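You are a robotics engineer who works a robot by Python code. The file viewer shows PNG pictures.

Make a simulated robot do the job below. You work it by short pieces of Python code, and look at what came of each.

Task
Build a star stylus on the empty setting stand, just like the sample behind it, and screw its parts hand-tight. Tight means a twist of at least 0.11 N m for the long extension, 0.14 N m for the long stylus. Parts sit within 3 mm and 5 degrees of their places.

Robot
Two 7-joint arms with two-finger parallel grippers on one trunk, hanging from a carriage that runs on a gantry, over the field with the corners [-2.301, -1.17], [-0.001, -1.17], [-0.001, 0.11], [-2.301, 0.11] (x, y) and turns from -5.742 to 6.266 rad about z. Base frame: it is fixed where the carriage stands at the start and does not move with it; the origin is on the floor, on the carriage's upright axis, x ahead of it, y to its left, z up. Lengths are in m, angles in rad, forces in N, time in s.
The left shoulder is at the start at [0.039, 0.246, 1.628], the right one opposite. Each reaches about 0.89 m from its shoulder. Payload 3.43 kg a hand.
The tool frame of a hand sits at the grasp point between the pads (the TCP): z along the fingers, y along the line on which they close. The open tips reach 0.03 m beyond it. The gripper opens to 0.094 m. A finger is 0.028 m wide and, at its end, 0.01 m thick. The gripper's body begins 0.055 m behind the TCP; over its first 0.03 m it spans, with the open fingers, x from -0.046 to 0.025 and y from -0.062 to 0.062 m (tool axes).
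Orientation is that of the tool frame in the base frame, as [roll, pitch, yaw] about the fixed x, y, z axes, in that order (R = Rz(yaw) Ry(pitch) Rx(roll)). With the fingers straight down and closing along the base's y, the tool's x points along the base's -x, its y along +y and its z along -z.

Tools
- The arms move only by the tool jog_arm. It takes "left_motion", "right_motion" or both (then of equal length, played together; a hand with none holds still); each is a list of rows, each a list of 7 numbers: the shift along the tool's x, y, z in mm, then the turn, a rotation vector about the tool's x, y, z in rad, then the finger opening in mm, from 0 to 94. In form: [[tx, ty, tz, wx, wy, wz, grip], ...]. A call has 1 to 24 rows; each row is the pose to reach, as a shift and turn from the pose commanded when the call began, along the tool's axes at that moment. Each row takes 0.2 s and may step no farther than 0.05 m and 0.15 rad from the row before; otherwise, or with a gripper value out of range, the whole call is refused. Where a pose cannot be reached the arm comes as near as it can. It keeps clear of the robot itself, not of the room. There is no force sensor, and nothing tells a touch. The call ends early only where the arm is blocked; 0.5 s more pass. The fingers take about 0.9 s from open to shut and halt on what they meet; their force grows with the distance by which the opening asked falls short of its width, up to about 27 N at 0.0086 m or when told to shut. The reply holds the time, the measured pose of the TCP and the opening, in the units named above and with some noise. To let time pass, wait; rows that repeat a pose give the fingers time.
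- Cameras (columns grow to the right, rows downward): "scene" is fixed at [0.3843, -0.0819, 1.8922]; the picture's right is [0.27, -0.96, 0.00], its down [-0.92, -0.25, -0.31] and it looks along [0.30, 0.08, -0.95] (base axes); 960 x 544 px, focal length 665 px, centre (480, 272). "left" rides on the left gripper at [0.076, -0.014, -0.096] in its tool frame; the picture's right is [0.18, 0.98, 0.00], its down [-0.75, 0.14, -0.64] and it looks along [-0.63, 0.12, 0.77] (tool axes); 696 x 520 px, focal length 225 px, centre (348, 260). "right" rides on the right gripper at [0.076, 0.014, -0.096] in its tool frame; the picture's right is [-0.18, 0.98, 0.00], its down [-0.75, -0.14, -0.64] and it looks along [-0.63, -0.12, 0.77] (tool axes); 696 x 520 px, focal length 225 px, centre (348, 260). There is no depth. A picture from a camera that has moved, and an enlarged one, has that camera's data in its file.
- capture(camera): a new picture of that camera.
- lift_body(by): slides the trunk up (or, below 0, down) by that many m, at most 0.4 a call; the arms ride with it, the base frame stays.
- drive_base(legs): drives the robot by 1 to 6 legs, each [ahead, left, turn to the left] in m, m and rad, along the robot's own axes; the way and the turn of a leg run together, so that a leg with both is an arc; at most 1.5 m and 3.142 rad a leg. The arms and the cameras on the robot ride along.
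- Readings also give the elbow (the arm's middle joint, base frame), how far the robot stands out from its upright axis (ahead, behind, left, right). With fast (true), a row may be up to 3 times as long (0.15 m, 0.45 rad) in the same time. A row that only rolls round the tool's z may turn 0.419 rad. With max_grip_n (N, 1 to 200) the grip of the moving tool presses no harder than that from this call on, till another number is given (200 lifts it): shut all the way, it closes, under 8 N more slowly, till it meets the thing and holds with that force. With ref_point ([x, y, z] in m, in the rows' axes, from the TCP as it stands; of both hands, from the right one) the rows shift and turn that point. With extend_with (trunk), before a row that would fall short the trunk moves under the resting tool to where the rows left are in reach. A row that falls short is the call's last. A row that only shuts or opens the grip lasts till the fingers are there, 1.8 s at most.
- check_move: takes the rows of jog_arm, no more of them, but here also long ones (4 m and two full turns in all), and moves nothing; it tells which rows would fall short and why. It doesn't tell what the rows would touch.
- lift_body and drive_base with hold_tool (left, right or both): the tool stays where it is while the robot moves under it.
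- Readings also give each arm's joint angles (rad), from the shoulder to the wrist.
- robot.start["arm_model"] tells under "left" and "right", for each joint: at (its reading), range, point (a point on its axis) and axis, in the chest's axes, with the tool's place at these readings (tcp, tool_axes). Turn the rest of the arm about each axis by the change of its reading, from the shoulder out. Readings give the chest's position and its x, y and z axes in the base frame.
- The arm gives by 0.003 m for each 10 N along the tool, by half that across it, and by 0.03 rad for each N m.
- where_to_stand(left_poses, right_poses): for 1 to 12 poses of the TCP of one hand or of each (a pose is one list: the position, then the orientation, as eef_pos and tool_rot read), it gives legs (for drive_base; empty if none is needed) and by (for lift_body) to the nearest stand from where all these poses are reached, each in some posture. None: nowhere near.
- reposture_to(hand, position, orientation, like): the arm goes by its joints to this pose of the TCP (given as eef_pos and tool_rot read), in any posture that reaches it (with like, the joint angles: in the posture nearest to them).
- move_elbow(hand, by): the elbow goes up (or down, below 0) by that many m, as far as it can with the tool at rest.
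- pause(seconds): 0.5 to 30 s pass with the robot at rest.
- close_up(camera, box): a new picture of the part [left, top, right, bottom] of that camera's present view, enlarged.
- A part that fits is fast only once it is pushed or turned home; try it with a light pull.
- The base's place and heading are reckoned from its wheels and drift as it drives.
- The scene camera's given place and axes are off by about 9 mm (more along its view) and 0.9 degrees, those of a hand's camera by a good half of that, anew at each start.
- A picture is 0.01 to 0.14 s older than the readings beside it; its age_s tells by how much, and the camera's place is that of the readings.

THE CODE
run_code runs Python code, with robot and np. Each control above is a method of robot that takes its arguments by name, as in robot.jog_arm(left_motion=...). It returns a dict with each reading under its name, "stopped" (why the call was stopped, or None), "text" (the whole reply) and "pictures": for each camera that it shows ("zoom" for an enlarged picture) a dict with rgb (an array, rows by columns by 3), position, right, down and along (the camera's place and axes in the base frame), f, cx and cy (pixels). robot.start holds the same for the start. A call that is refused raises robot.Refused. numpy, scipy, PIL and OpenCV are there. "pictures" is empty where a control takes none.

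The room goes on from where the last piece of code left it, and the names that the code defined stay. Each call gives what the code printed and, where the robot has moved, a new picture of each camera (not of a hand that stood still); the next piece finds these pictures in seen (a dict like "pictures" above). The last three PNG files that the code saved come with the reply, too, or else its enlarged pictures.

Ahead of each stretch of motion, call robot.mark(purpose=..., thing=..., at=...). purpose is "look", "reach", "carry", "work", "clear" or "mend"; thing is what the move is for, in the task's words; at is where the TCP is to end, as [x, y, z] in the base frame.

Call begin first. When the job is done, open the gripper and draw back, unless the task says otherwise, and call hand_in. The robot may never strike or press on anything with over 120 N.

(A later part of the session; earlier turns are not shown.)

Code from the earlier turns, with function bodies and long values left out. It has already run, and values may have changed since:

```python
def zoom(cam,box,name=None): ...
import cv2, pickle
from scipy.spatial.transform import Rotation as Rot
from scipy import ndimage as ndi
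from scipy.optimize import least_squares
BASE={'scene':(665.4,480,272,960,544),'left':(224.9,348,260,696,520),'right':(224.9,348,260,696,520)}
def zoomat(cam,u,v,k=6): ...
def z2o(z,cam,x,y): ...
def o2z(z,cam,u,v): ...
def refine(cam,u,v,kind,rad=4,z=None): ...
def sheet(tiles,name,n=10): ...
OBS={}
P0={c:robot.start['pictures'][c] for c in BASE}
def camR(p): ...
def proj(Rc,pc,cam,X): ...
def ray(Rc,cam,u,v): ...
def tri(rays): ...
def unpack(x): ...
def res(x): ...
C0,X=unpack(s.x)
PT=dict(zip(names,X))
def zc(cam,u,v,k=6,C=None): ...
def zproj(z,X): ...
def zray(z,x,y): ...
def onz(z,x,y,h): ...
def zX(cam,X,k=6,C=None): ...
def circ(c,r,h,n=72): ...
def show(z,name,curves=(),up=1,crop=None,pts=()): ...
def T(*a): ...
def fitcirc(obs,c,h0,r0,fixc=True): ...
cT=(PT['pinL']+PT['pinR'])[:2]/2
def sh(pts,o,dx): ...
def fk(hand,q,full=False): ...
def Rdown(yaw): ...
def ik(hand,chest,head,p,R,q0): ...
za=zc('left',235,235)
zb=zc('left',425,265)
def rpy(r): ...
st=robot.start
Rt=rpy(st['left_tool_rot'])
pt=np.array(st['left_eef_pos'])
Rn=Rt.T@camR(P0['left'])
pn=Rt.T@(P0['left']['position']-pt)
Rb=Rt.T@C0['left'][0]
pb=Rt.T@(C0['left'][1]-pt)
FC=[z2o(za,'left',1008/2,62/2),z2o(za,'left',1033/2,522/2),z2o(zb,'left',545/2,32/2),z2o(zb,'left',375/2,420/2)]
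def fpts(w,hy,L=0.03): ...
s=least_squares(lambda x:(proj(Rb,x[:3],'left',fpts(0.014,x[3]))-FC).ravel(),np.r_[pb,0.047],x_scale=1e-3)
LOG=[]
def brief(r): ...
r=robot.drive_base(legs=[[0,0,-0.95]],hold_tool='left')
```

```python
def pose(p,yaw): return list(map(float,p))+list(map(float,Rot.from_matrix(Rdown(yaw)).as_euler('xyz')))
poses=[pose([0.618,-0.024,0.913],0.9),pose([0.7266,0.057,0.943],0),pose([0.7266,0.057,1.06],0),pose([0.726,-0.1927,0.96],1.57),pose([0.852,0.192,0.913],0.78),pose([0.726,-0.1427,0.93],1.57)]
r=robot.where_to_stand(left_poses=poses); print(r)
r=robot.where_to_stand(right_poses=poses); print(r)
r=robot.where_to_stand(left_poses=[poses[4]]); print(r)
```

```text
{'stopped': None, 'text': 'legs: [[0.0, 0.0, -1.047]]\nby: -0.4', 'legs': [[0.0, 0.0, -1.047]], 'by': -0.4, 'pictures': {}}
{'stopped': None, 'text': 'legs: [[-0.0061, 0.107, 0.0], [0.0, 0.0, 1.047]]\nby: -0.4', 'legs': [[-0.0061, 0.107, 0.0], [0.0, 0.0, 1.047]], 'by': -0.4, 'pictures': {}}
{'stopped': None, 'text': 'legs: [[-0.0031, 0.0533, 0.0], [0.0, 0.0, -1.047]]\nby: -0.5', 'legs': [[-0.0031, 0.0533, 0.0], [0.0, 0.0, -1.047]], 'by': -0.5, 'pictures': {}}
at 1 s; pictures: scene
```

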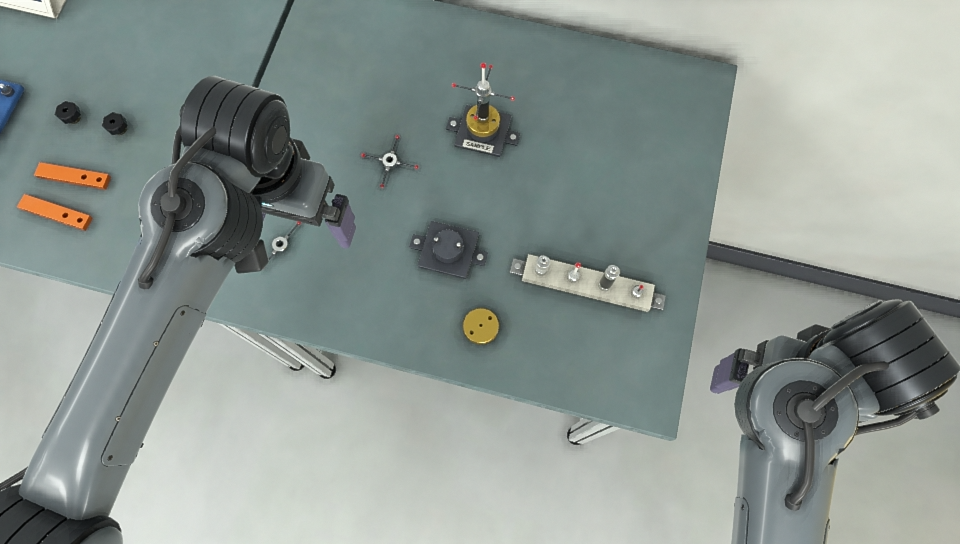

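```python
r=robot.drive_base(legs=[[-0.008,0,-0.92]],hold_tool='left'); brief(r); print(r['text'])
```

```text
stopped None t 2.1 pos [0.6144, 0.1864, 1.2033] rot [-3.141, -0.001, 3.14] grip 0.094 
 q [0.531, -0.009, -0.033, 1.243, 0.052, -1.772, 0.058] chest [-0.0007, 0.0002, 1.6279] base [-0.0014, -0.0008, -0.078]
clock: 2.1
left_eef_pos: [0.6144, 0.1864, 1.2033]
left_tool_rot: [-3.141, -0.001, 3.14]
left_grip_width: 0.094
left_joint angles: [0.531, -0.009, -0.033, 1.243, 0.052, -1.772, 0.058]
left_elbow: [0.257, 0.2241, 1.3513]
right_eef_pos: [0.5479, -0.3569, 1.2027]
right_tool_rot: [-3.141, 0.001, 3.064]
right_grip_width: 0.0941
right_joint angles: [0.531, 0.134, -0.162, 1.234, 0.855, -1.834, -0.764]
right_elbow: [0.215, -0.3012, 1.3537]
trunk travel left (down, up): [-0.781, 0.0]
robot x, y, heading: [-0.0014, -0.0008, -0.078]
stands out: [0.646, 0.094, 0.304, 0.376]
chest position: [-0.0007, 0.0002, 1.6279]
chest axes: [[0.9971, -0.0765, 0.0], [0.0765, 0.9971, 0.0001], [0.0, -0.0001, 1.0]]
cut short: leg 1
at 2 s; pictures: scene, right
```

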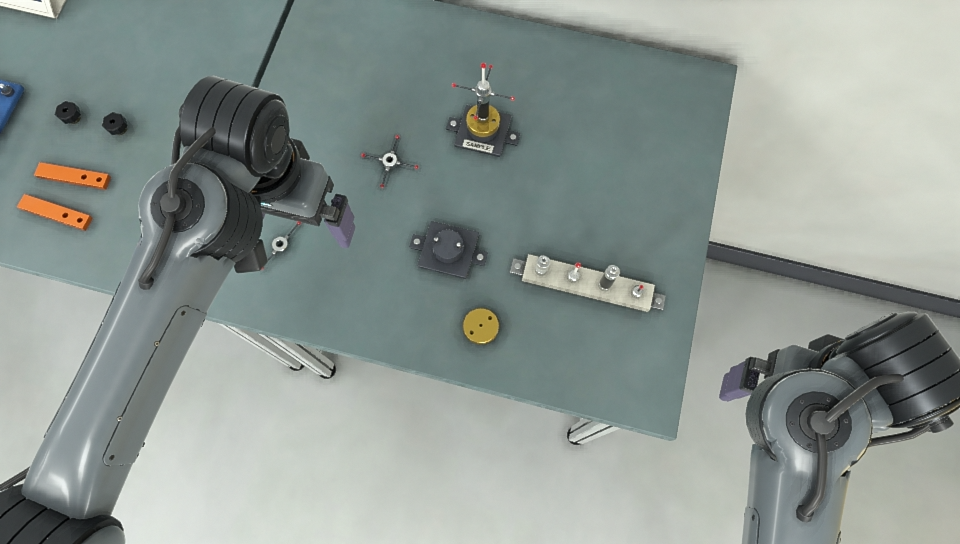

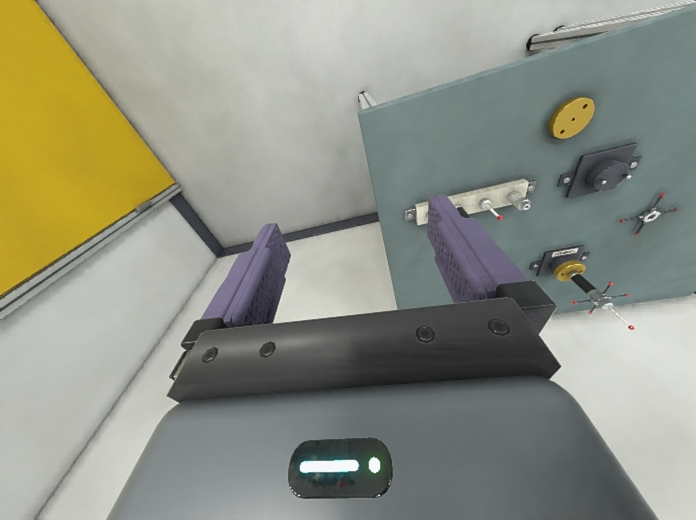

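```python
r=robot.drive_base(legs=[[0,0,-0.36]]); brief(r); print(r['text'])
```

```text
stopped None t 3.7 pos [0.6414, -0.0434, 1.2051] rot [-3.141, 0.003, 2.778] grip 0.094 
 q [0.531, -0.009, -0.035, 1.243, 0.052, -1.772, 0.058] chest [-0.0006, 0.0002, 1.6279] base [-0.0027, -0.001, -0.438]
clock: 3.7
left_eef_pos: [0.6414, -0.0434, 1.2051]
left_tool_rot: [-3.141, 0.003, 2.778]
left_grip_width: 0.094
left_joint angles: [0.531, -0.009, -0.035, 1.243, 0.052, -1.772, 0.058]
left_elbow: [0.3187, 0.1203, 1.3519]
right_eef_pos: [0.3866, -0.5286, 1.2011]
right_tool_rot: [3.141, -0.001, 2.703]
right_grip_width: 0.0941
right_joint angles: [0.531, 0.134, -0.162, 1.234, 0.855, -1.834, -0.764]
right_elbow: [0.0931, -0.3579, 1.3518]
trunk travel left (down, up): [-0.781, 0.0]
robot x, y, heading: [-0.0027, -0.001, -0.438]
stands out: [0.646, 0.094, 0.304, 0.376]
chest position: [-0.0006, 0.0002, 1.6279]
chest axes: [[0.9053, -0.4248, 0.0], [0.4248, 0.9053, 0.0], [0.0, 0.0, 1.0]]
at 4 s; pictures: scene, right, left
```

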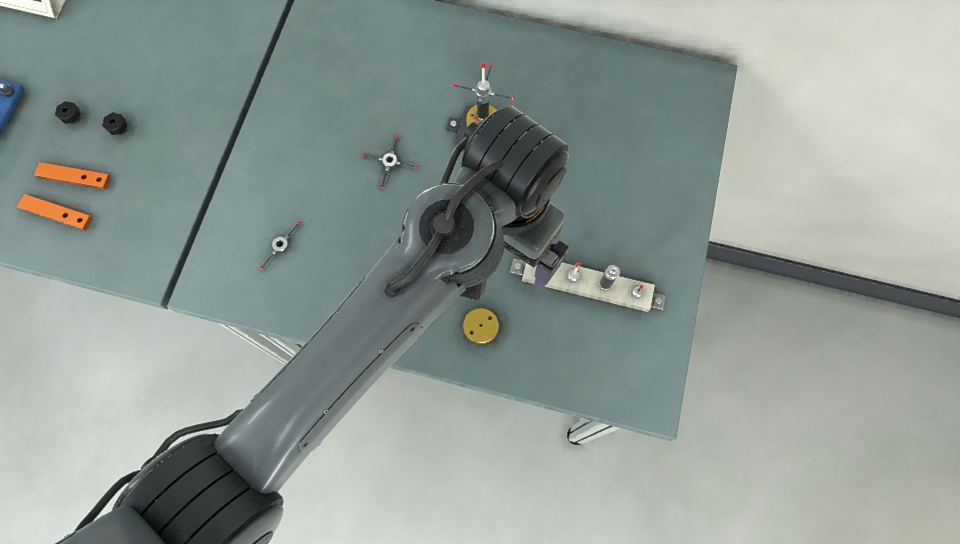

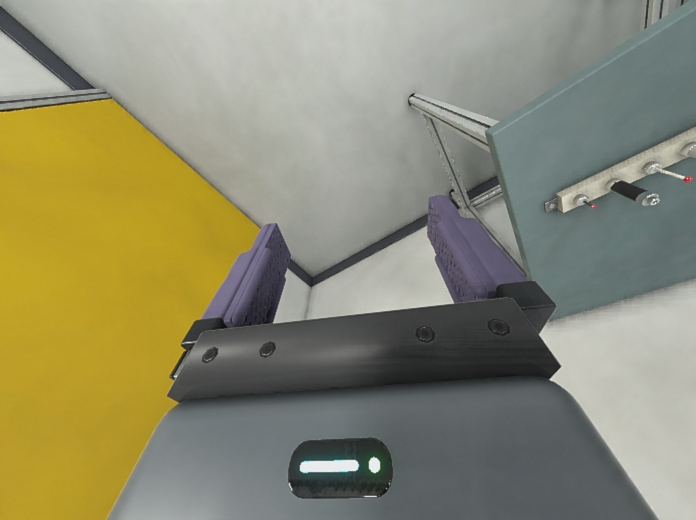

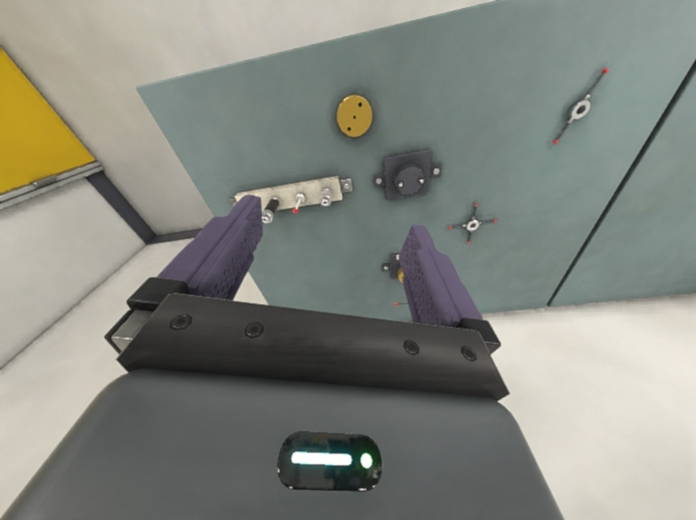

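```python
zS=zc('scene',280,245)
for n,(u,v) in {'twoA':(298.9,222.6),'twoB':(261.3,267.8)}.items():
    uu,vv,d,vis=refine('scene',u,v,'red'); zz={'R':C0['scene'][0],'p':C0['scene'][1],'f':665.4,'cx':480,'cy':272}
    PT[n]=onz(zz,uu,vv,0.8879); print(n,PT[n],d)
for n,h in (('smF',1.0022),('smR',1.0022),('smBoltR',0.8881)): PT[n]=onz(zz,*OBS['scene'][n],h); print(n,PT[n])
KIND={}
for n in PT:
    KIND[n]=('red',0.004) if n in('smTop','longBall') else ('red',0.003) if n=='shortBall' else ('bright',0.0046) if 'Bolt' in n else ('bright',0.003) if 'pin' in n else ('dark',0.0025) if n=='dC' else ('dark',0.0031) if n in('dA','dB') else ('red',0.00275)
def blob(cam,Rc,pc,X,kind,rad,tol=4):
    """finds a ball / disc of known size near its predicted place; returns bias-corrected pixel"""
    f,cx,cy,W,H=BASE[cam]
    q=(X-pc)@Rc
    if q[2]<0.03: return None
    u,v=proj(Rc,pc,cam,X)[0]
    if not(6<u<W-6 and 6<v<H-6): return None
    z=zoomat(cam,u,v); z['R'],z['p']=Rc,pc
    a=np.linspace(0,2*np.pi,48,endpoint=False)
    if kind=='red':
        d=(X-pc)/np.linalg.norm(X-pc); e1=np.cross(d,[0.3,0.5,0.1]); e1/=np.linalg.norm(e1); e2=np.cross(d,e1)
    else: e1,e2=np.eye(3)[:2]
    out=zproj(z,X+rad*(np.outer(np.cos(a),e1)+np.outer(np.sin(a),e2))).astype(np.float32)
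    Mo=cv2.moments(out); pcx,pcy,area=Mo['m10']/Mo['m00'],Mo['m01']/Mo['m00'],abs(Mo['m00'])
    x,y=zproj(z,X)[0]; R=int(np.abs(out-[pcx,pcy]).max()*1.35+tol*6)
    x0,y0=max(int(pcx)-R,0),max(int(pcy)-R,0); sub=z['rgb'][y0:int(pcy)+R,x0:int(pcx)+R].astype(np.float32)
    sub=cv2.GaussianBlur(sub,(0,0),0.8); g=sub.mean(2)
    if kind=='red': s=sub[...,0]-np.maximum(sub[...,1],sub[...,2]); ths=[max(0.45*np.percentile(s,99.7),40)]
    elif kind=='bright': s=g; hi=np.sort(g.ravel())[-max(int(area*0.5),1)]; ths=[hi-t for t in(15,25,40,55,70)]
    else: s=-g; lo=np.percentile(g,70); ths=[-(lo-t) for t in(25,35,45,55)]
    best=None
    for th in ths:
        m=ndi.binary_opening(ndi.binary_fill_holes(ndi.binary_closing(s>th,iterations=2)),iterations=2); lab,n=ndi.label(m)
        for i in range(1,n+1):
            yy,xx=np.nonzero(lab==i)
            if len(xx)<0.5*area or len(xx)>1.6*area: continue
            hull=cv2.convexHull(np.c_[xx,yy].astype(np.int32)); M=cv2.moments(hull); c=np.array([M['m10']/M['m00'],M['m01']/M['m00']])
            o=(out-[pcx,pcy])*np.sqrt(M['m00']/area)+c
            A=np.zeros(m.shape,np.uint8); cv2.fillPoly(A,[np.round(o*16).astype(np.int32)],1,shift=4); B=np.zeros(m.shape,np.uint8); cv2.fillPoly(B,[hull],1)
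            iou=(A&B).sum()/(A|B).sum(); sc=iou-0.3*abs(np.log(M['m00']/area))
            if np.hypot(c[0]+x0-pcx,c[1]+y0-pcy)>tol*6: continue
            if best is None or sc>best[0]: best=(sc,c,hull,iou,M['m00']/area)
    vis=np.ascontiguousarray(sub.astype(np.uint8))
    if best is None or best[0]<0.78: return None
    cv2.polylines(vis,[best[2]],True,(0,255,0),1); vis=cv2.resize(vis,(96,96))
    uu,vv=z2o(z,cam,best[1][0]+x0+0.5-(pcx-x),best[1][1]+y0+0.5-(pcy-y))
    return np.array([uu,vv]),best[0],vis
def pnp(cam,Rc,pc,obs):
    ns=list(obs); X=np.array([PT[n] for n in ns]); U=np.array([obs[n] for n in ns])
    def f(x): return np.r_[((proj(Rc@Rot.from_rotvec(x[:3]).as_matrix(),pc+x[3:],cam,X)-U)/0.12).ravel(),x[:3]/0.01,x[3:]/0.005]
    s=least_squares(f,np.zeros(6),x_scale=1e-3,loss='soft_l1')
    sd=np.sqrt(np.diag(np.linalg.inv(s.jac.T@s.jac)))
    return Rc@Rot.from_rotvec(s.x[:3]).as_matrix(),pc+s.x[3:],dict(zip(ns,np.round(s.fun[:-6].reshape(-1,2)*0.12,2).tolist())),sd
HE={'R':Rb.copy(),'p':np.array([0.0802,-0.0077,-0.0976])}
OFF={'R':np.eye(3),'p':np.zeros(3)}   # W = OFF(reported)
SKIP=set(); VIEWS=[]
def locate(r,name=None,tol=5,verbose=True,store=True):
    Rt=rpy(r['left_tool_rot']); pt=np.array(r['left_eef_pos'])
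    Rc=OFF['R']@Rt@HE['R']; pc=OFF['R']@(pt+Rt@HE['p'])+OFF['p']
    for it in range(2):
        obs={};tiles=[]
        for n in PT:
            if n in SKIP: continue
            b=blob('left',Rc,pc,PT[n],*KIND[n],tol=tol if it==0 else 1.5)
            if b is not None:
                obs[n]=b[0]; cv2.putText(b[2],n,(1,10),0,0.35,(255,255,0),1); tiles.append(b[2])
        Rc,pc,rs,sd=pnp('left',Rc,pc,obs)
    if name: sheet(tiles,name)
    Rw=Rc@HE['R'].T; pw=pc-Rw@HE['p']
    if verbose:
        print('resid',rs); print('sd',sd)
        print('tcp in W',pw,'reported',pt,'diff',pw-pt,'rot diff',Rot.from_matrix(Rw@Rt.T).as_rotvec())
    V={'Rc':Rc,'pc':pc,'Rt':Rt,'pt':pt,'obs':obs,'sd':sd,'Rw':Rw,'pw':pw,'r':{k:v for k,v in r.items() if k!='pictures'}}
    if store: VIEWS.append(V)
    return V
VIEWS.append({'Rc':C0['left'][0],'pc':C0['left'][1],'Rt':rpy(st['left_tool_rot']),'pt':np.array(st['left_eef_pos']),'obs':dict(OBS['left']),'sd':np.full(6,3e-4),'r':st})
V=locate(r,'a.png')
```

```text
twoA [0.7103 0.3013 0.8879] 3.6176490011594438
twoB [0.624  0.3329 0.8879] 3.74732032739115
smF [0.9924 0.0565 1.0022]
smR [0.946  0.0106 1.0022]
smBoltR [0.9465 0.0047 0.8881]
resid {'dA': [-0.02, 0.01], 'dB': [-0.01, 0.02], 'dC': [-0.02, -0.0], 'longBall': [0.03, -0.03], 'pinL': [0.06, -0.03], 'pinR': [0.05, 0.04], 'rkBoltL': [-0.03, -0.07], 'stBoltL': [-0.04, -0.01], 'stBoltR': [-0.05, 0.0], 'starF': [0.0, -0.05], 'starL': [-0.03, 0.02], 'starN': [-0.02, 0.02], 'starR': [0.01, 0.02], 'twoA': [0.03, -0.02], 'twoB': [0.0, 0.02], 'smR': [0.03, 0.01], 'smBoltR': [0.02, 0.01]}
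sd [0.0009 0.0009 0.0005 0.0004 0.0004 0.0004]
tcp in W [ 0.6427 -0.0457  1.2048] reported [ 0.6414 -0.0434  1.2051] diff [ 0.0013 -0.0023 -0.0003] rot diff [ 0.002   0.0047 -0.002 ]
at 4 s; pictures: a.png
```

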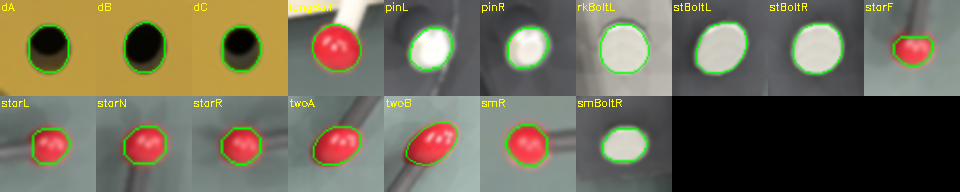

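```python
r=robot.lift_body(by=-0.22); brief(r)
V=locate(r,'a.png')
```

```text
stopped None t 6.9 pos [0.6417, -0.0441, 0.9841] rot [-3.141, 0.003, 2.778] grip 0.094 
 q [0.532, -0.005, -0.054, 1.236, 0.12, -1.768, 0.007] chest [-0.0006, -0.0003, 1.4098] base [-0.0027, -0.001, -0.439]
resid {'dA': [-0.04, 0.05], 'dB': [0.01, 0.04], 'dC': [0.02, -0.02], 'pinL': [0.08, -0.06], 'rkBoltL': [-0.06, -0.09], 'stBoltL': [-0.01, 0.03], 'starL': [-0.03, -0.0], 'starN': [0.04, -0.03], 'starR': [-0.01, 0.06]}
sd [0.0019 0.0009 0.0007 0.0003 0.0003 0.0003]
tcp in W [ 0.6432 -0.0466  0.985 ] reported [ 0.6417 -0.0441  0.9841] diff [ 0.0015 -0.0025  0.0009] rot diff [ 0.0022  0.0054 -0.0024]
at 7 s; pictures: scene, right, left, a.png
```

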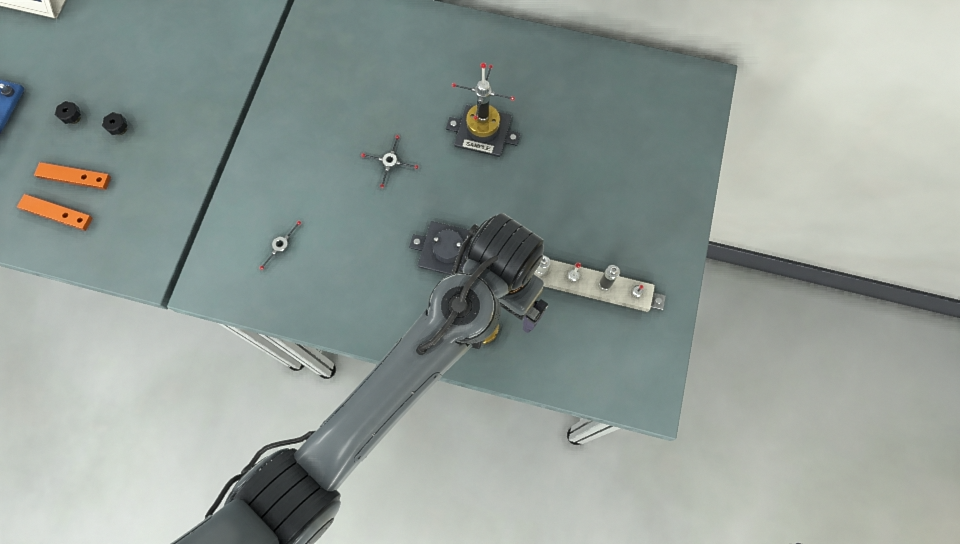

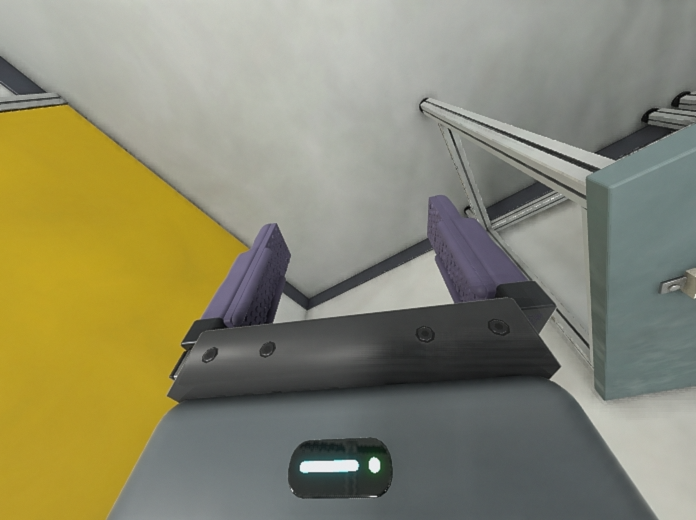

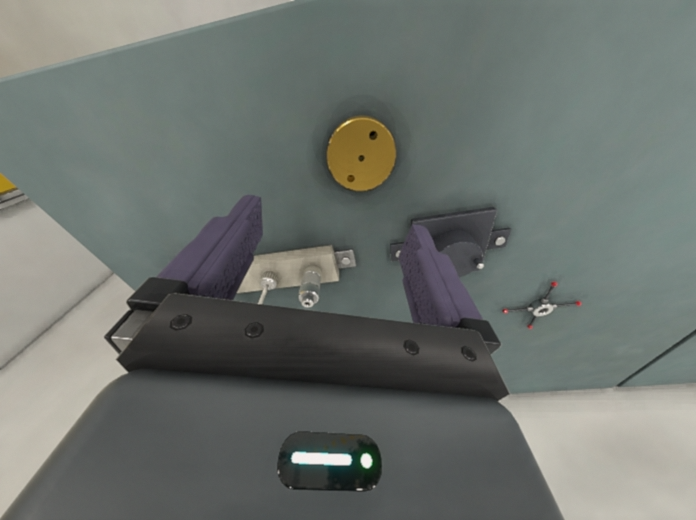

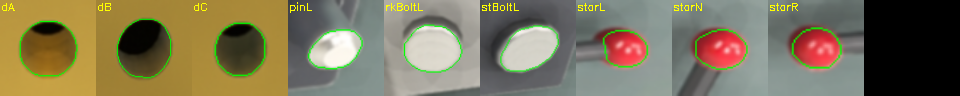

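```python
def yawof(R): return np.arctan2(-R[0,1],R[1,1])
def smooth(s): return s*s*(3-2*s)
def mkrows(R0,p0,pts):
    """pts: list of (p, R, grip) in W; rows relative to (R0,p0); unwraps roll"""
    rows=[];prev=np.zeros(3)
    for p,R,g in pts:
        t=R0.T@(np.array(p)-p0)*1000; w=Rot.from_matrix(R0.T@R).as_rotvec()
        n=np.linalg.norm(w)
        if n>1e-6:
            w2=w-w/n*2*np.pi
            if n>2.5 and np.linalg.norm(w2-prev)<np.linalg.norm(w-prev): w=w2
        prev=w; rows.append([float(a) for a in np.r_[t,w,g]])
    return rows
def path(V,ways,yaw1,g0,g1,n,yaw0=None,yspan=(0,1),gspan=(0,1),R1=None,ease=True):
    """smooth curve (Bezier through control points) from the present pose"""
    R0,p0=V['Rw'],V['pw']; y0=yawof(R0) if yaw0 is None else yaw0
    tilt0=Rot.from_matrix(R0@Rdown(y0).T).as_rotvec()
    tilt1=np.zeros(3) if R1 is None else Rot.from_matrix(R1@Rdown(yaw1).T).as_rotvec()
    cp=np.array([p0]+[np.array(w,float) for w in ways]); pts=[]
    for i in range(1,n+1):
        s=i/n; e=(0.6*smooth(s)+0.4*s) if ease else s
        c=cp.copy()
        while len(c)>1: c=c[:-1]*(1-e)+c[1:]*e
        ty=np.clip((s-yspan[0])/(yspan[1]-yspan[0]),0,1); ty=0.2*smooth(ty)+0.8*ty
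        tg_=np.clip((s-gspan[0])/(gspan[1]-gspan[0]),0,1)
        R=Rot.from_rotvec(tilt0*(1-s)+tilt1*s).as_matrix()@Rdown(y0+(yaw1-y0)*ty)
        pts.append((c[0],R,g0+(g1-g0)*tg_))
    return pts
def steps(rows):
    a=np.array([[0]*7]+rows); d=np.linalg.norm(np.diff(a[:,:3],axis=0),axis=1)
    w=[(Rot.from_rotvec(a[i,3:6]).inv()*Rot.from_rotvec(a[i+1,3:6])).magnitude() for i in range(len(rows))]
    return round(d.max(),1),round(max(w),3)
OFF['p']=V['pw']-V['pt']
y=yawof(V['Rw']); print(y)
G=np.array([0.618,-0.0238,0.914])
Rg=Rot.from_rotvec([0.001,0.003,0]).as_matrix()@Rdown(y)
pts=path(V,[G+[0,0,0.045],G],y,94,72,7,R1=Rg)
pts+= [(G,Rg,0)]
rows=mkrows(V['Rw'],V['pw'],pts); print(steps(rows)); print(robot.check_move(left_motion=rows)['text'])
robot.mark(purpose='reach',thing='gold disc of the star stylus',at=list(map(float,G-OFF['p'])))
r=robot.jog_arm(left_motion=rows,max_grip_n=20); brief(r)
SKIP|={'dA','dB','dC'}
V=locate(r,'a.png')
```

```text
-0.3659758606132267
(np.float64(14.5), 0.0)
every row is in reach
stopped None t 10.7 pos [0.6146, -0.0194, 0.9127] rot [-3.139, 0.001, 2.778] grip 0.0531 
 q [0.408, -0.005, -0.024, 1.223, 0.113, -1.632, -0.012] chest [-0.0005, -0.0003, 1.4097] base [-0.0027, -0.001, -0.439]
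resid {'stBoltL': [-0.01, 0.01], 'starL': [-0.02, 0.04], 'starN': [0.03, -0.05], 'starR': [0.0, -0.0]}
sd [0.0019 0.0016 0.0013 0.0007 0.0004 0.0008]
tcp in W [ 0.617  -0.0233  0.9139] reported [ 0.6146 -0.0194  0.9127] diff [ 0.0024 -0.0039  0.0012] rot diff [ 0.0025  0.0057 -0.0026]
at 11 s; pictures: scene, left, a.png
```

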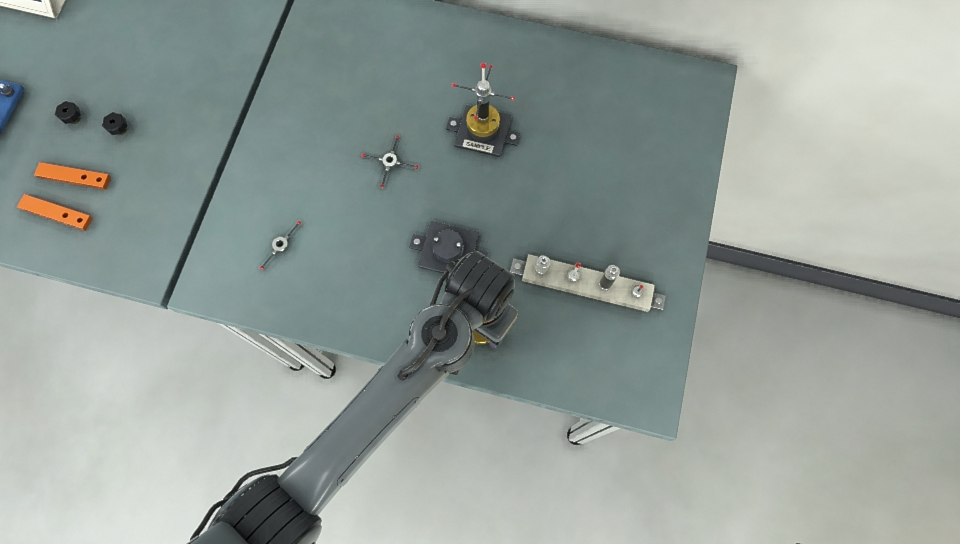

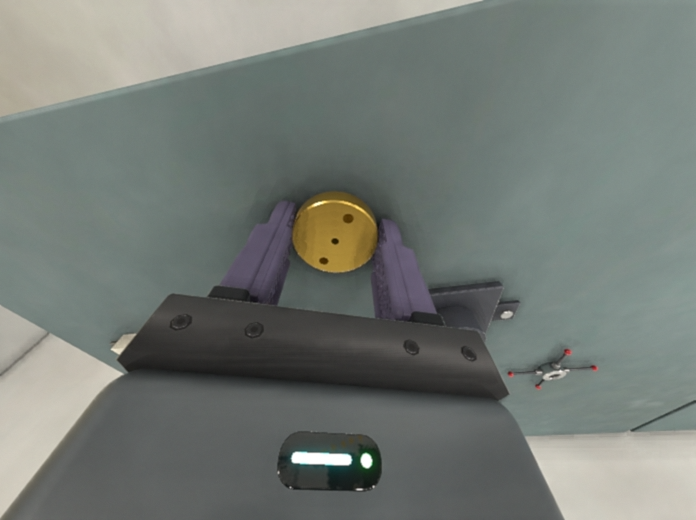

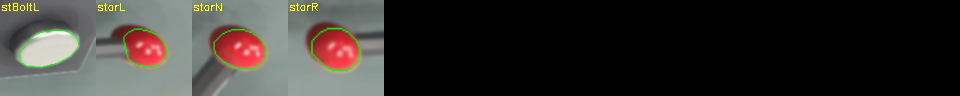

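```python
def blob(cam,Rc,pc,X,kind,rad,tol=4,E=None):
    f,cx,cy,W,H=BASE[cam]
    q=(X-pc)@Rc
    if q[2]<0.03: return None
    u,v=proj(Rc,pc,cam,X)[0]
    if not(6<u<W-6 and 6<v<H-6): return None
    z=zoomat(cam,u,v); z['R'],z['p']=Rc,pc
    a=np.linspace(0,2*np.pi,48,endpoint=False)
    if kind=='red':
        d=(X-pc)/np.linalg.norm(X-pc); e1=np.cross(d,[0.3,0.5,0.1]); e1/=np.linalg.norm(e1); e2=np.cross(d,e1)
    else: e1,e2=np.eye(3)[:2] if E is None else E
    out=zproj(z,X+rad*(np.outer(np.cos(a),e1)+np.outer(np.sin(a),e2))).astype(np.float32)
    Mo=cv2.moments(out); pcx,pcy,area=Mo['m10']/Mo['m00'],Mo['m01']/Mo['m00'],abs(Mo['m00'])
    x,y=zproj(z,X)[0]; R=int(np.abs(out-[pcx,pcy]).max()*1.35+tol*6)
    x0,y0=max(int(pcx)-R,0),max(int(pcy)-R,0); sub=z['rgb'][y0:int(pcy)+R,x0:int(pcx)+R].astype(np.float32)
    if sub.size==0: return None
    sub=cv2.GaussianBlur(sub,(0,0),0.8); g=sub.mean(2)
    if kind=='red':
        s=(sub[...,0]-np.maximum(sub[...,1],sub[...,2]))/(sub[...,0]+25); mx=np.percentile(s,99.5)
        if mx<0.4: return None
        ths=[0.5*mx]
    elif kind=='bright': s=g; hi=np.sort(g.ravel())[-max(min(int(area*0.5),g.size),1)]; ths=[hi-t for t in(15,25,40,55,70)]
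    else: s=-g; lo=np.percentile(g,70); ths=[-(lo-t) for t in(12,18,25,35,45,55)]
    best=None
    for th in ths:
        m=ndi.binary_opening(ndi.binary_fill_holes(ndi.binary_closing(s>th,iterations=2)),iterations=1); lab,n=ndi.label(m)
        for i in range(1,n+1):
            yy,xx=np.nonzero(lab==i)
            if len(xx)<0.5*area or len(xx)>1.6*area: continue
            hull=cv2.convexHull(np.c_[xx,yy].astype(np.int32)); M=cv2.moments(hull); c=np.array([M['m10']/M['m00'],M['m01']/M['m00']])
            o=(out-[pcx,pcy])*np.sqrt(M['m00']/area)+c
            A=np.zeros(m.shape,np.uint8); cv2.fillPoly(A,[np.round(o*16).astype(np.int32)],1,shift=4); B=np.zeros(m.shape,np.uint8); cv2.fillPoly(B,[hull],1)
            iou=(A&B).sum()/(A|B).sum(); sc=iou-0.3*abs(np.log(M['m00']/area))
            if np.hypot(c[0]+x0-pcx,c[1]+y0-pcy)>tol*6: continue
            if best is None or sc>best[0]: best=(sc,c,hull,iou,M['m00']/area)
    vis=np.ascontiguousarray(sub.astype(np.uint8))
    if best is None or best[0]<0.80: return None
    cv2.polylines(vis,[best[2]],True,(0,255,0),1); vis=cv2.resize(vis,(96,96))
    uu,vv=z2o(z,cam,best[1][0]+x0+0.5-(pcx-x),best[1][1]+y0+0.5-(pcy-y))
    return np.array([uu,vv]),best[0],vis
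VIEWS.pop(); V=locate(r,'a.png')
def disc_pose(V,c0,ang0,name=None,n_up=None):
    """centre of the disc's top and angle of its holes in W"""
    c=np.array(c0,float);ang=ang0
    up=np.array([0,0,1.]) if n_up is None else n_up
    Rl=Rot.align_vectors([up],[[0,0,1.]])[0].as_matrix()
    def H(c,ang):
        e=Rl@np.array([np.cos(ang),np.sin(ang),0])*0.018; return [c+e,c,c-e]
    for it in range(2):
        bs=[blob('left',V['Rc'],V['pc'],X,'dark',rr,tol=5 if it==0 else 2) for X,rr in zip(H(c,ang),(0.0031,0.0025,0.0031))]
        U=np.array([b[0] for b in bs])
        s=least_squares(lambda x:(proj(V['Rc'],V['pc'],'left',np.array(H(x[:3],x[3])))-U).ravel(),np.r_[c,ang],x_scale=1e-3); c,ang=s.x[:3],s.x[3]
    if name: sheet([b[2] for b in bs],name)
    print('disc',c,ang,'res',s.fun); return c,ang
a0=np.arctan2(*(PT['dA']-PT['dB'])[[1,0]]); print(a0)
cd,ad=disc_pose(V,PT['dC'],a0,'b.png')
print('in tool',V['Rw'].T@(cd-V['pw']))
z=zX('left',cd,k=4,C={'left':(V['Rc'],V['pc'])}); show(z,'c.png',[circ(cd,0.027,cd[2]-0.0007),circ(cd,0.027,cd[2]-0.014)],up=2)
```

```text
resid {'stBoltL': [-0.01, -0.01], 'starF': [0.01, -0.07], 'starL': [-0.03, 0.05], 'starN': [0.03, -0.03], 'starR': [0.01, 0.05]}
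sd [0.0016 0.0016 0.0013 0.0006 0.0004 0.0007]
tcp in W [ 0.6169 -0.0235  0.9137] reported [ 0.6146 -0.0194  0.9127] diff [ 0.0023 -0.0041  0.001 ] rot diff [ 0.0034  0.0044 -0.0016]
-0.6436670604430679
disc [ 0.6178 -0.024   0.8957] -0.640757558724485 res [-0.0026  0.03    0.0048 -0.052  -0.0022  0.0222]
in tool [-0.001  -0.0001  0.018 ]
at 11 s; pictures: a.png, b.png, c.png
```

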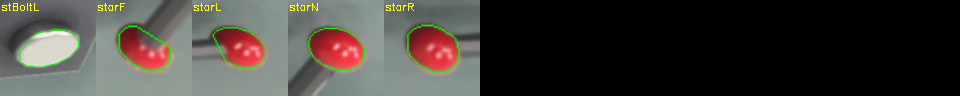

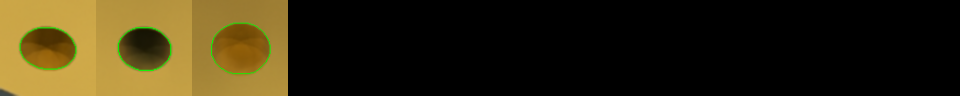

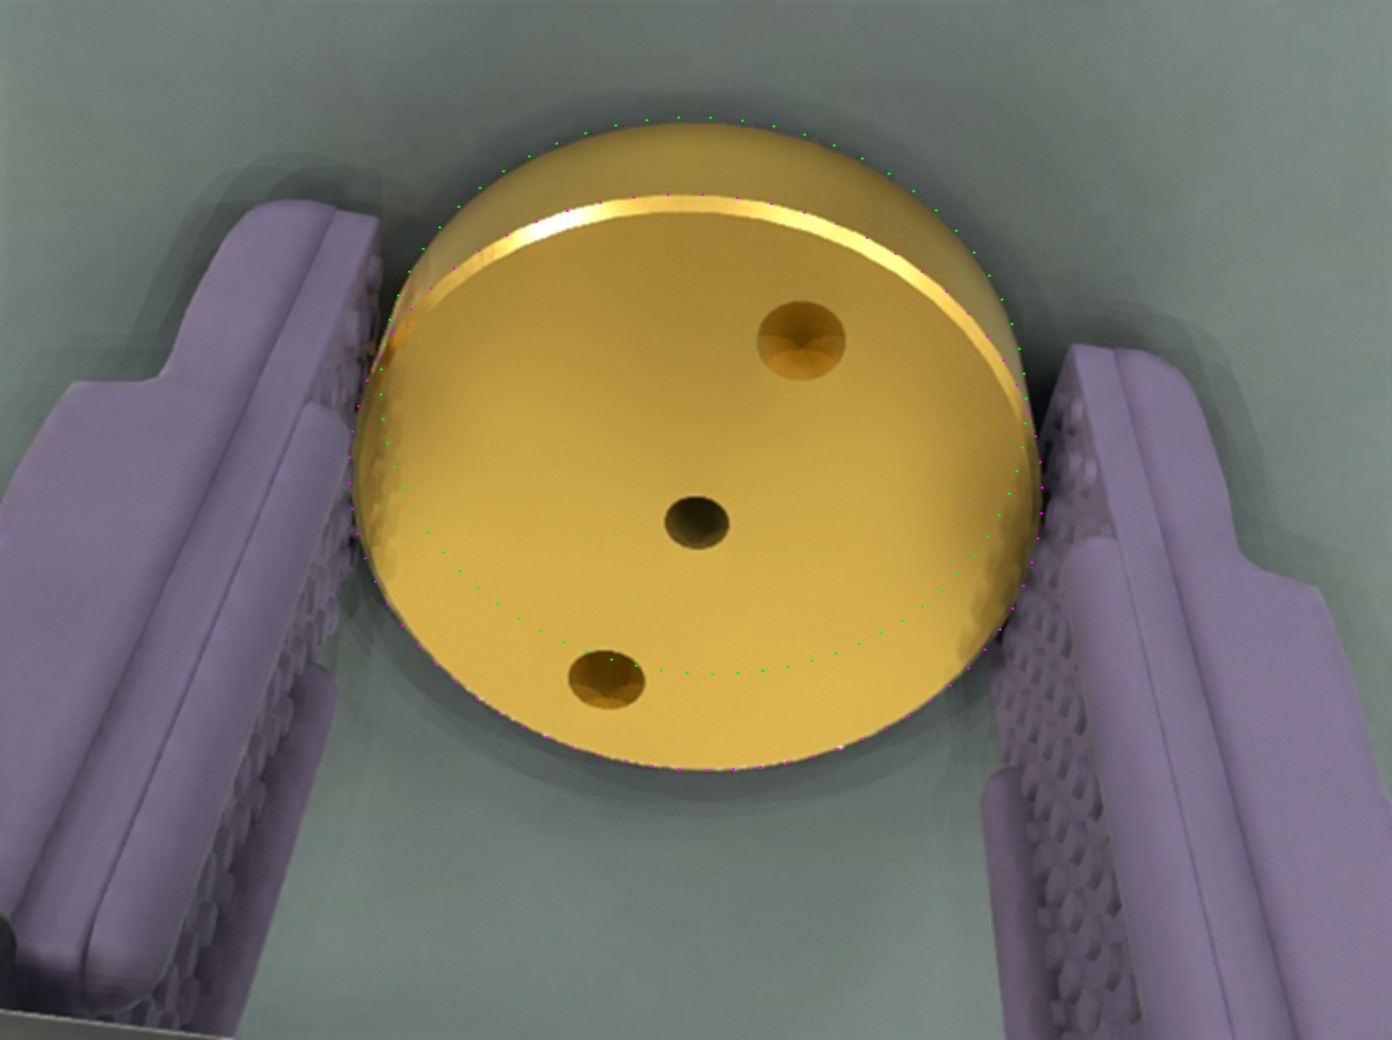

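```python
def Rz(a): return Rot.from_euler('z',a).as_matrix()
held={'R':V['Rw'].T@Rz(ad),'p':V['Rw'].T@(cd-V['pw'])}
aP=np.arctan2(*(PT['pinL']-PT['pinR'])[[1,0]]); print(aP,cT)
def tool_for(Rpart,ppart):
    R=Rpart@held['R'].T; return R,np.array(ppart)-R@held['p']
R1,p1=tool_for(Rz(aP),[cT[0],cT[1],0.943])
pts=path(V,[V['pw']+[0,0,0.075],p1+[0,0,0.03],p1],yawof(R1),0,0,18,yspan=(0.05,1),R1=R1)
rows=mkrows(V['Rw'],V['pw'],pts); print(steps(rows),np.array([p[0] for p in pts])); 
print(robot.check_move(left_motion=rows)['text'])
```

```text
1.568775902981437 [0.7265 0.0572]
(np.float64(15.0), 0.142) [[ 0.6172 -0.0233  0.9198]
 [ 0.6183 -0.0226  0.9274]
 [ 0.6207 -0.0208  0.9361]
 [ 0.6249 -0.0177  0.945 ]
 [ 0.631  -0.0133  0.9537]
 [ 0.6391 -0.0074  0.9615]
 [ 0.6489 -0.0003  0.9681]
 [ 0.66    0.0078  0.9732]
 [ 0.6718  0.0164  0.9768]
 [ 0.6836  0.0249  0.9786]
 [ 0.6946  0.033   0.979 ]
 [ 0.7045  0.0401  0.978 ]
 [ 0.7126  0.046   0.9759]
 [ 0.7187  0.0505  0.973 ]
 [ 0.7229  0.0535  0.9698]
 [ 0.7253  0.0553  0.9665]
 [ 0.7264  0.0561  0.9634]
 [ 0.7266  0.0563  0.961 ]]
every row is in reach
at 11 s; pictures: scene
```

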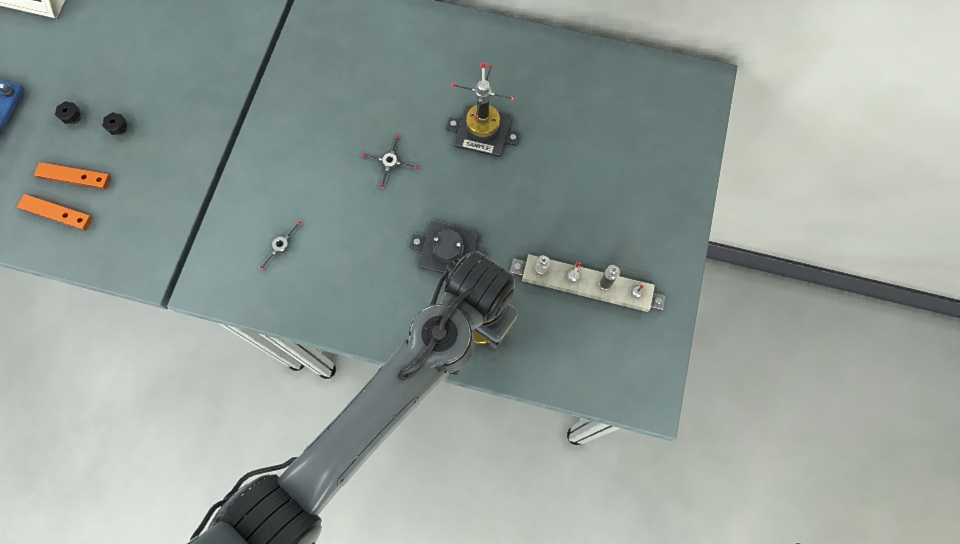

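```python
OFF['p']=V['pw']-V['pt']
robot.mark(purpose='carry',thing='gold disc onto the setting stand',at=list(map(float,p1-[0,0,0.018]-OFF['p'])))
r=robot.jog_arm(left_motion=rows); brief(r)
V=locate(r,'a.png',tol=7)
Rd=V['Rw']@held['R']; cd=V['pw']+V['Rw']@held['p']; print('pred',cd,Rot.from_matrix(Rd).as_euler('xyz'))
cd,ad=disc_pose(V,cd,np.arctan2(Rd[1,0],Rd[0,0]),None,Rd[:,2])
z=zX('left',cd,k=3.5,C={'left':(V['Rc'],V['pc'])}); show(z,'c.png',[circ(cd,0.027,cd[2]-0.0007),circ(cT,0.024,0.911),circ(cT,0.024,0.889)],up=2)
```

```text
stopped None t 14.6 pos [0.7233, 0.0611, 0.9604] rot [-3.136, -0.008, -1.298] grip 0.0531 
 q [0.812, 0.047, 0.124, 0.724, 0.885, -1.503, 1.279] chest [-0.0008, -0.001, 1.4079] base [-0.0028, -0.001, -0.439]
resid {'rkBoltL': [-0.08, -0.03], 'smBoltL': [-0.02, -0.29], 'stBoltR': [0.01, 0.07], 'starF': [0.0, -0.03], 'starL': [0.09, 0.03], 'starN': [0.06, 0.07], 'starR': [0.02, 0.06]}
sd [0.001  0.0008 0.0007 0.0002 0.0002 0.0002]
tcp in W [0.7256 0.057  0.9617] reported [0.7233 0.0611 0.9604] diff [ 0.0023 -0.0041  0.0013] rot diff [-0.0034 -0.0037 -0.0025]
pred [0.7257 0.0579 0.9436] [-0.0092  0.0057  1.5655]
disc [0.7257 0.0577 0.9438] 1.5642827119487803 res [-0.0189  0.034   0.0353 -0.0577 -0.0164  0.0241]
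at 15 s; pictures: scene, left, a.png, c.png
```

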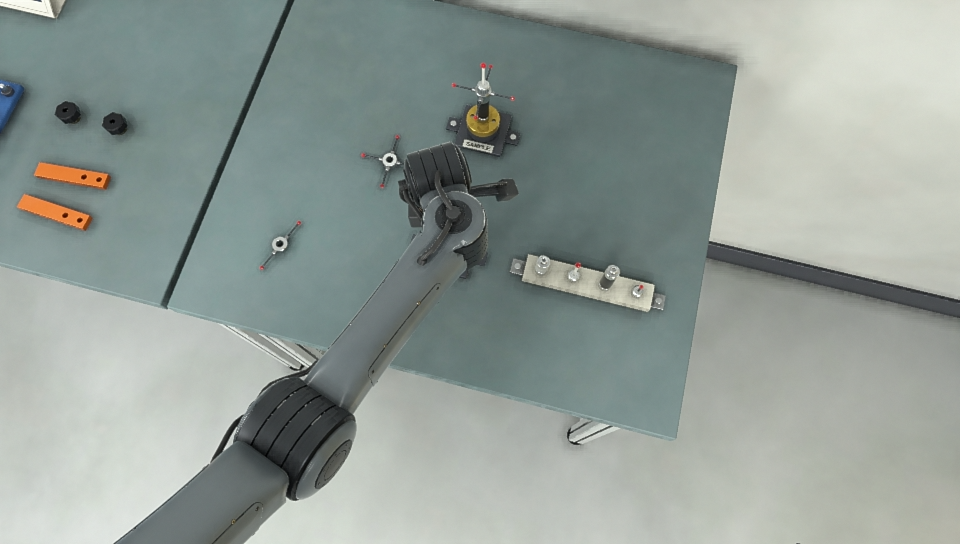

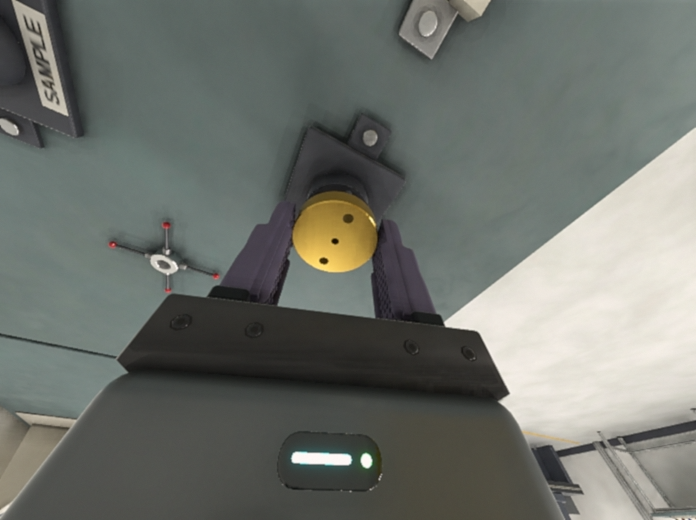

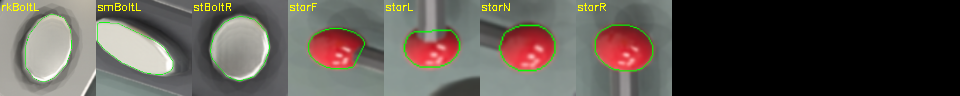

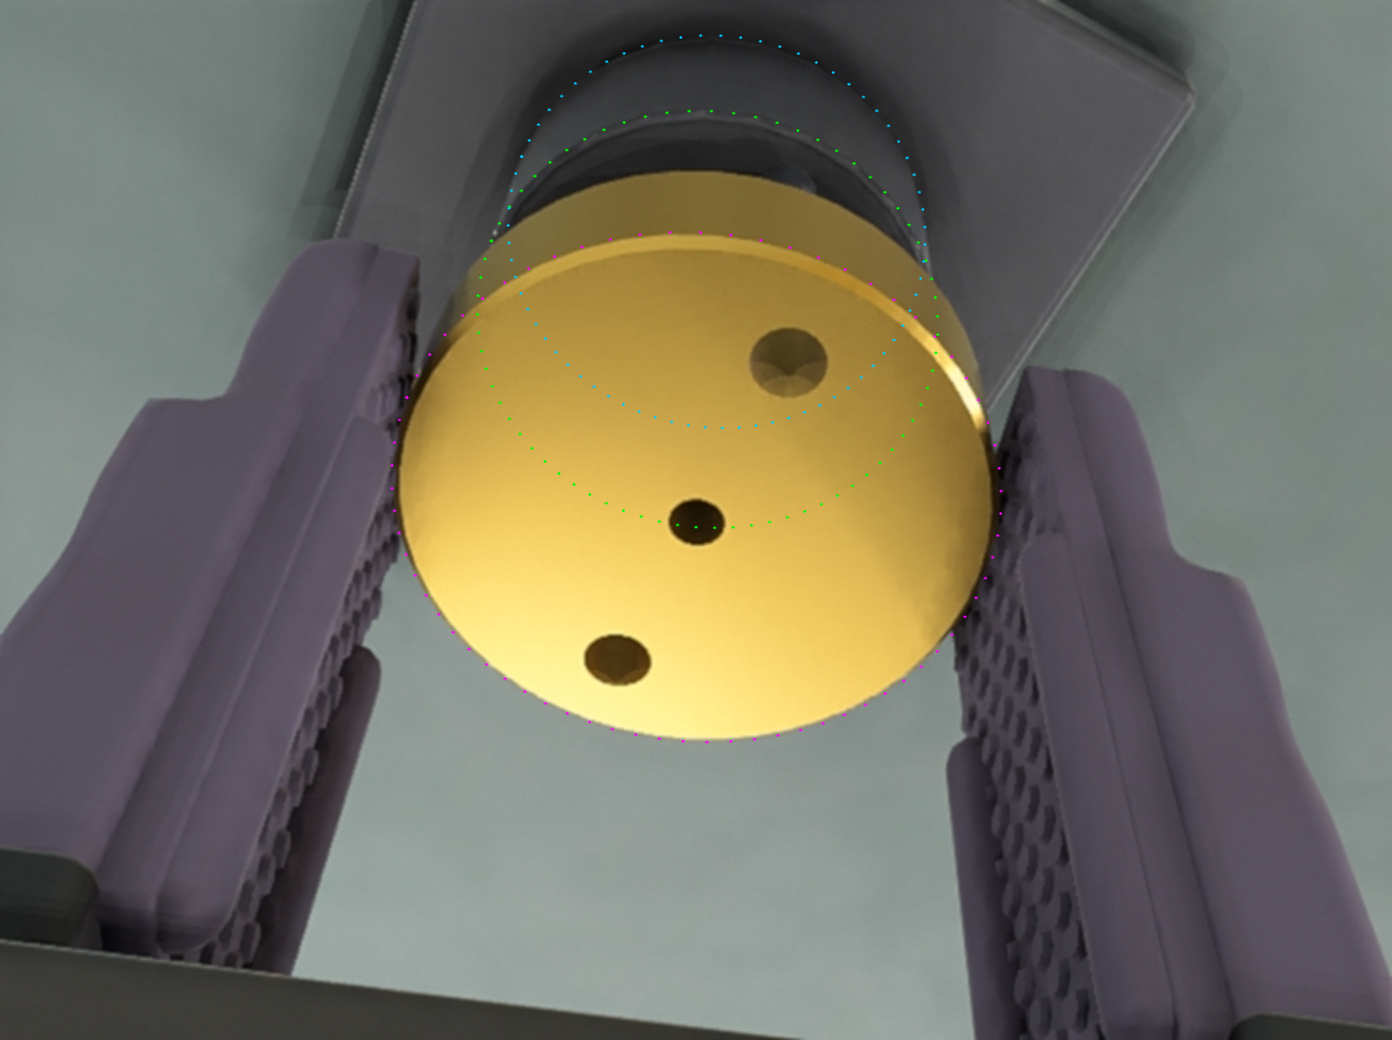

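```python
SKIP|={'smBoltL'}
held['p']=V['Rw'].T@(cd-V['pw']); held['R']=V['Rw'].T@(Rz(ad-np.arctan2(Rd[1,0],Rd[0,0]))@Rd)
R1,p1=tool_for(Rz(aP),[cT[0],cT[1],0.9365])
pts=path(V,[p1+[0,0,0.003],p1],yawof(R1),0,0,3,R1=R1)
rows=mkrows(V['Rw'],V['pw'],pts); print(np.array(rows))
r=robot.jog_arm(left_motion=rows); brief(r)
V=locate(r,None,tol=5)
Rd=V['Rw']@held['R']; cd=V['pw']+V['Rw']@held['p']; print('pred',cd,Rot.from_matrix(Rd).as_euler('xyz'))
cd,ad=disc_pose(V,cd,np.arctan2(Rd[1,0],Rd[0,0]),None,Rd[:,2])
```

```text
[[ 0.3997 -0.3777  2.407  -0.0024 -0.0027 -0.0014  0.    ]
 [ 0.7282 -0.6917  5.5156 -0.0048 -0.0053 -0.0031  0.    ]
 [ 0.778  -0.7436  7.3625 -0.0072 -0.008  -0.0045  0.    ]]
stopped None t 15.6 pos [0.7258, 0.0582, 0.9542] rot [3.137, 0.001, -1.297] grip 0.0531 
 q [0.834, 0.044, 0.145, 0.667, 0.85, -1.468, 1.307] chest [-0.0007, -0.0009, 1.4079] base [-0.0028, -0.001, -0.439]
resid {'rkBoltL': [-0.03, -0.02], 'stBoltR': [0.02, 0.04], 'starF': [-0.08, -0.06], 'starL': [0.04, 0.0], 'starN': [0.05, 0.06], 'starR': [0.02, -0.02]}
sd [0.0019 0.0012 0.0009 0.0003 0.0002 0.0002]
tcp in W [0.7272 0.056  0.9544] reported [0.7258 0.0582 0.9542] diff [ 0.0014 -0.0022  0.0002] rot diff [-0.0017 -0.0045 -0.0012]
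pred [0.7271 0.0569 0.9365] [ 0.0023 -0.0019  1.5666]
Traceback (most recent call last):
  File "code23", line 10, in <module>
    cd,ad=disc_pose(V,cd,np.arctan2(Rd[1,0],Rd[0,0]),None,Rd[:,2])
          ~~~~~~~~~^^^^^^^^^^^^^^^^^^^^^^^^^^^^^^^^^^^^^^^^^^^^^^^
  File "code20", line 52, in disc_pose
    U=np.array([b[0] for b in bs])
                ~^^^
TypeError: 'NoneType' object is not subscriptable
at 16 s; pictures: scene, left, 320_zoom.png, 321_zoom.png, 322_zoom.png
```

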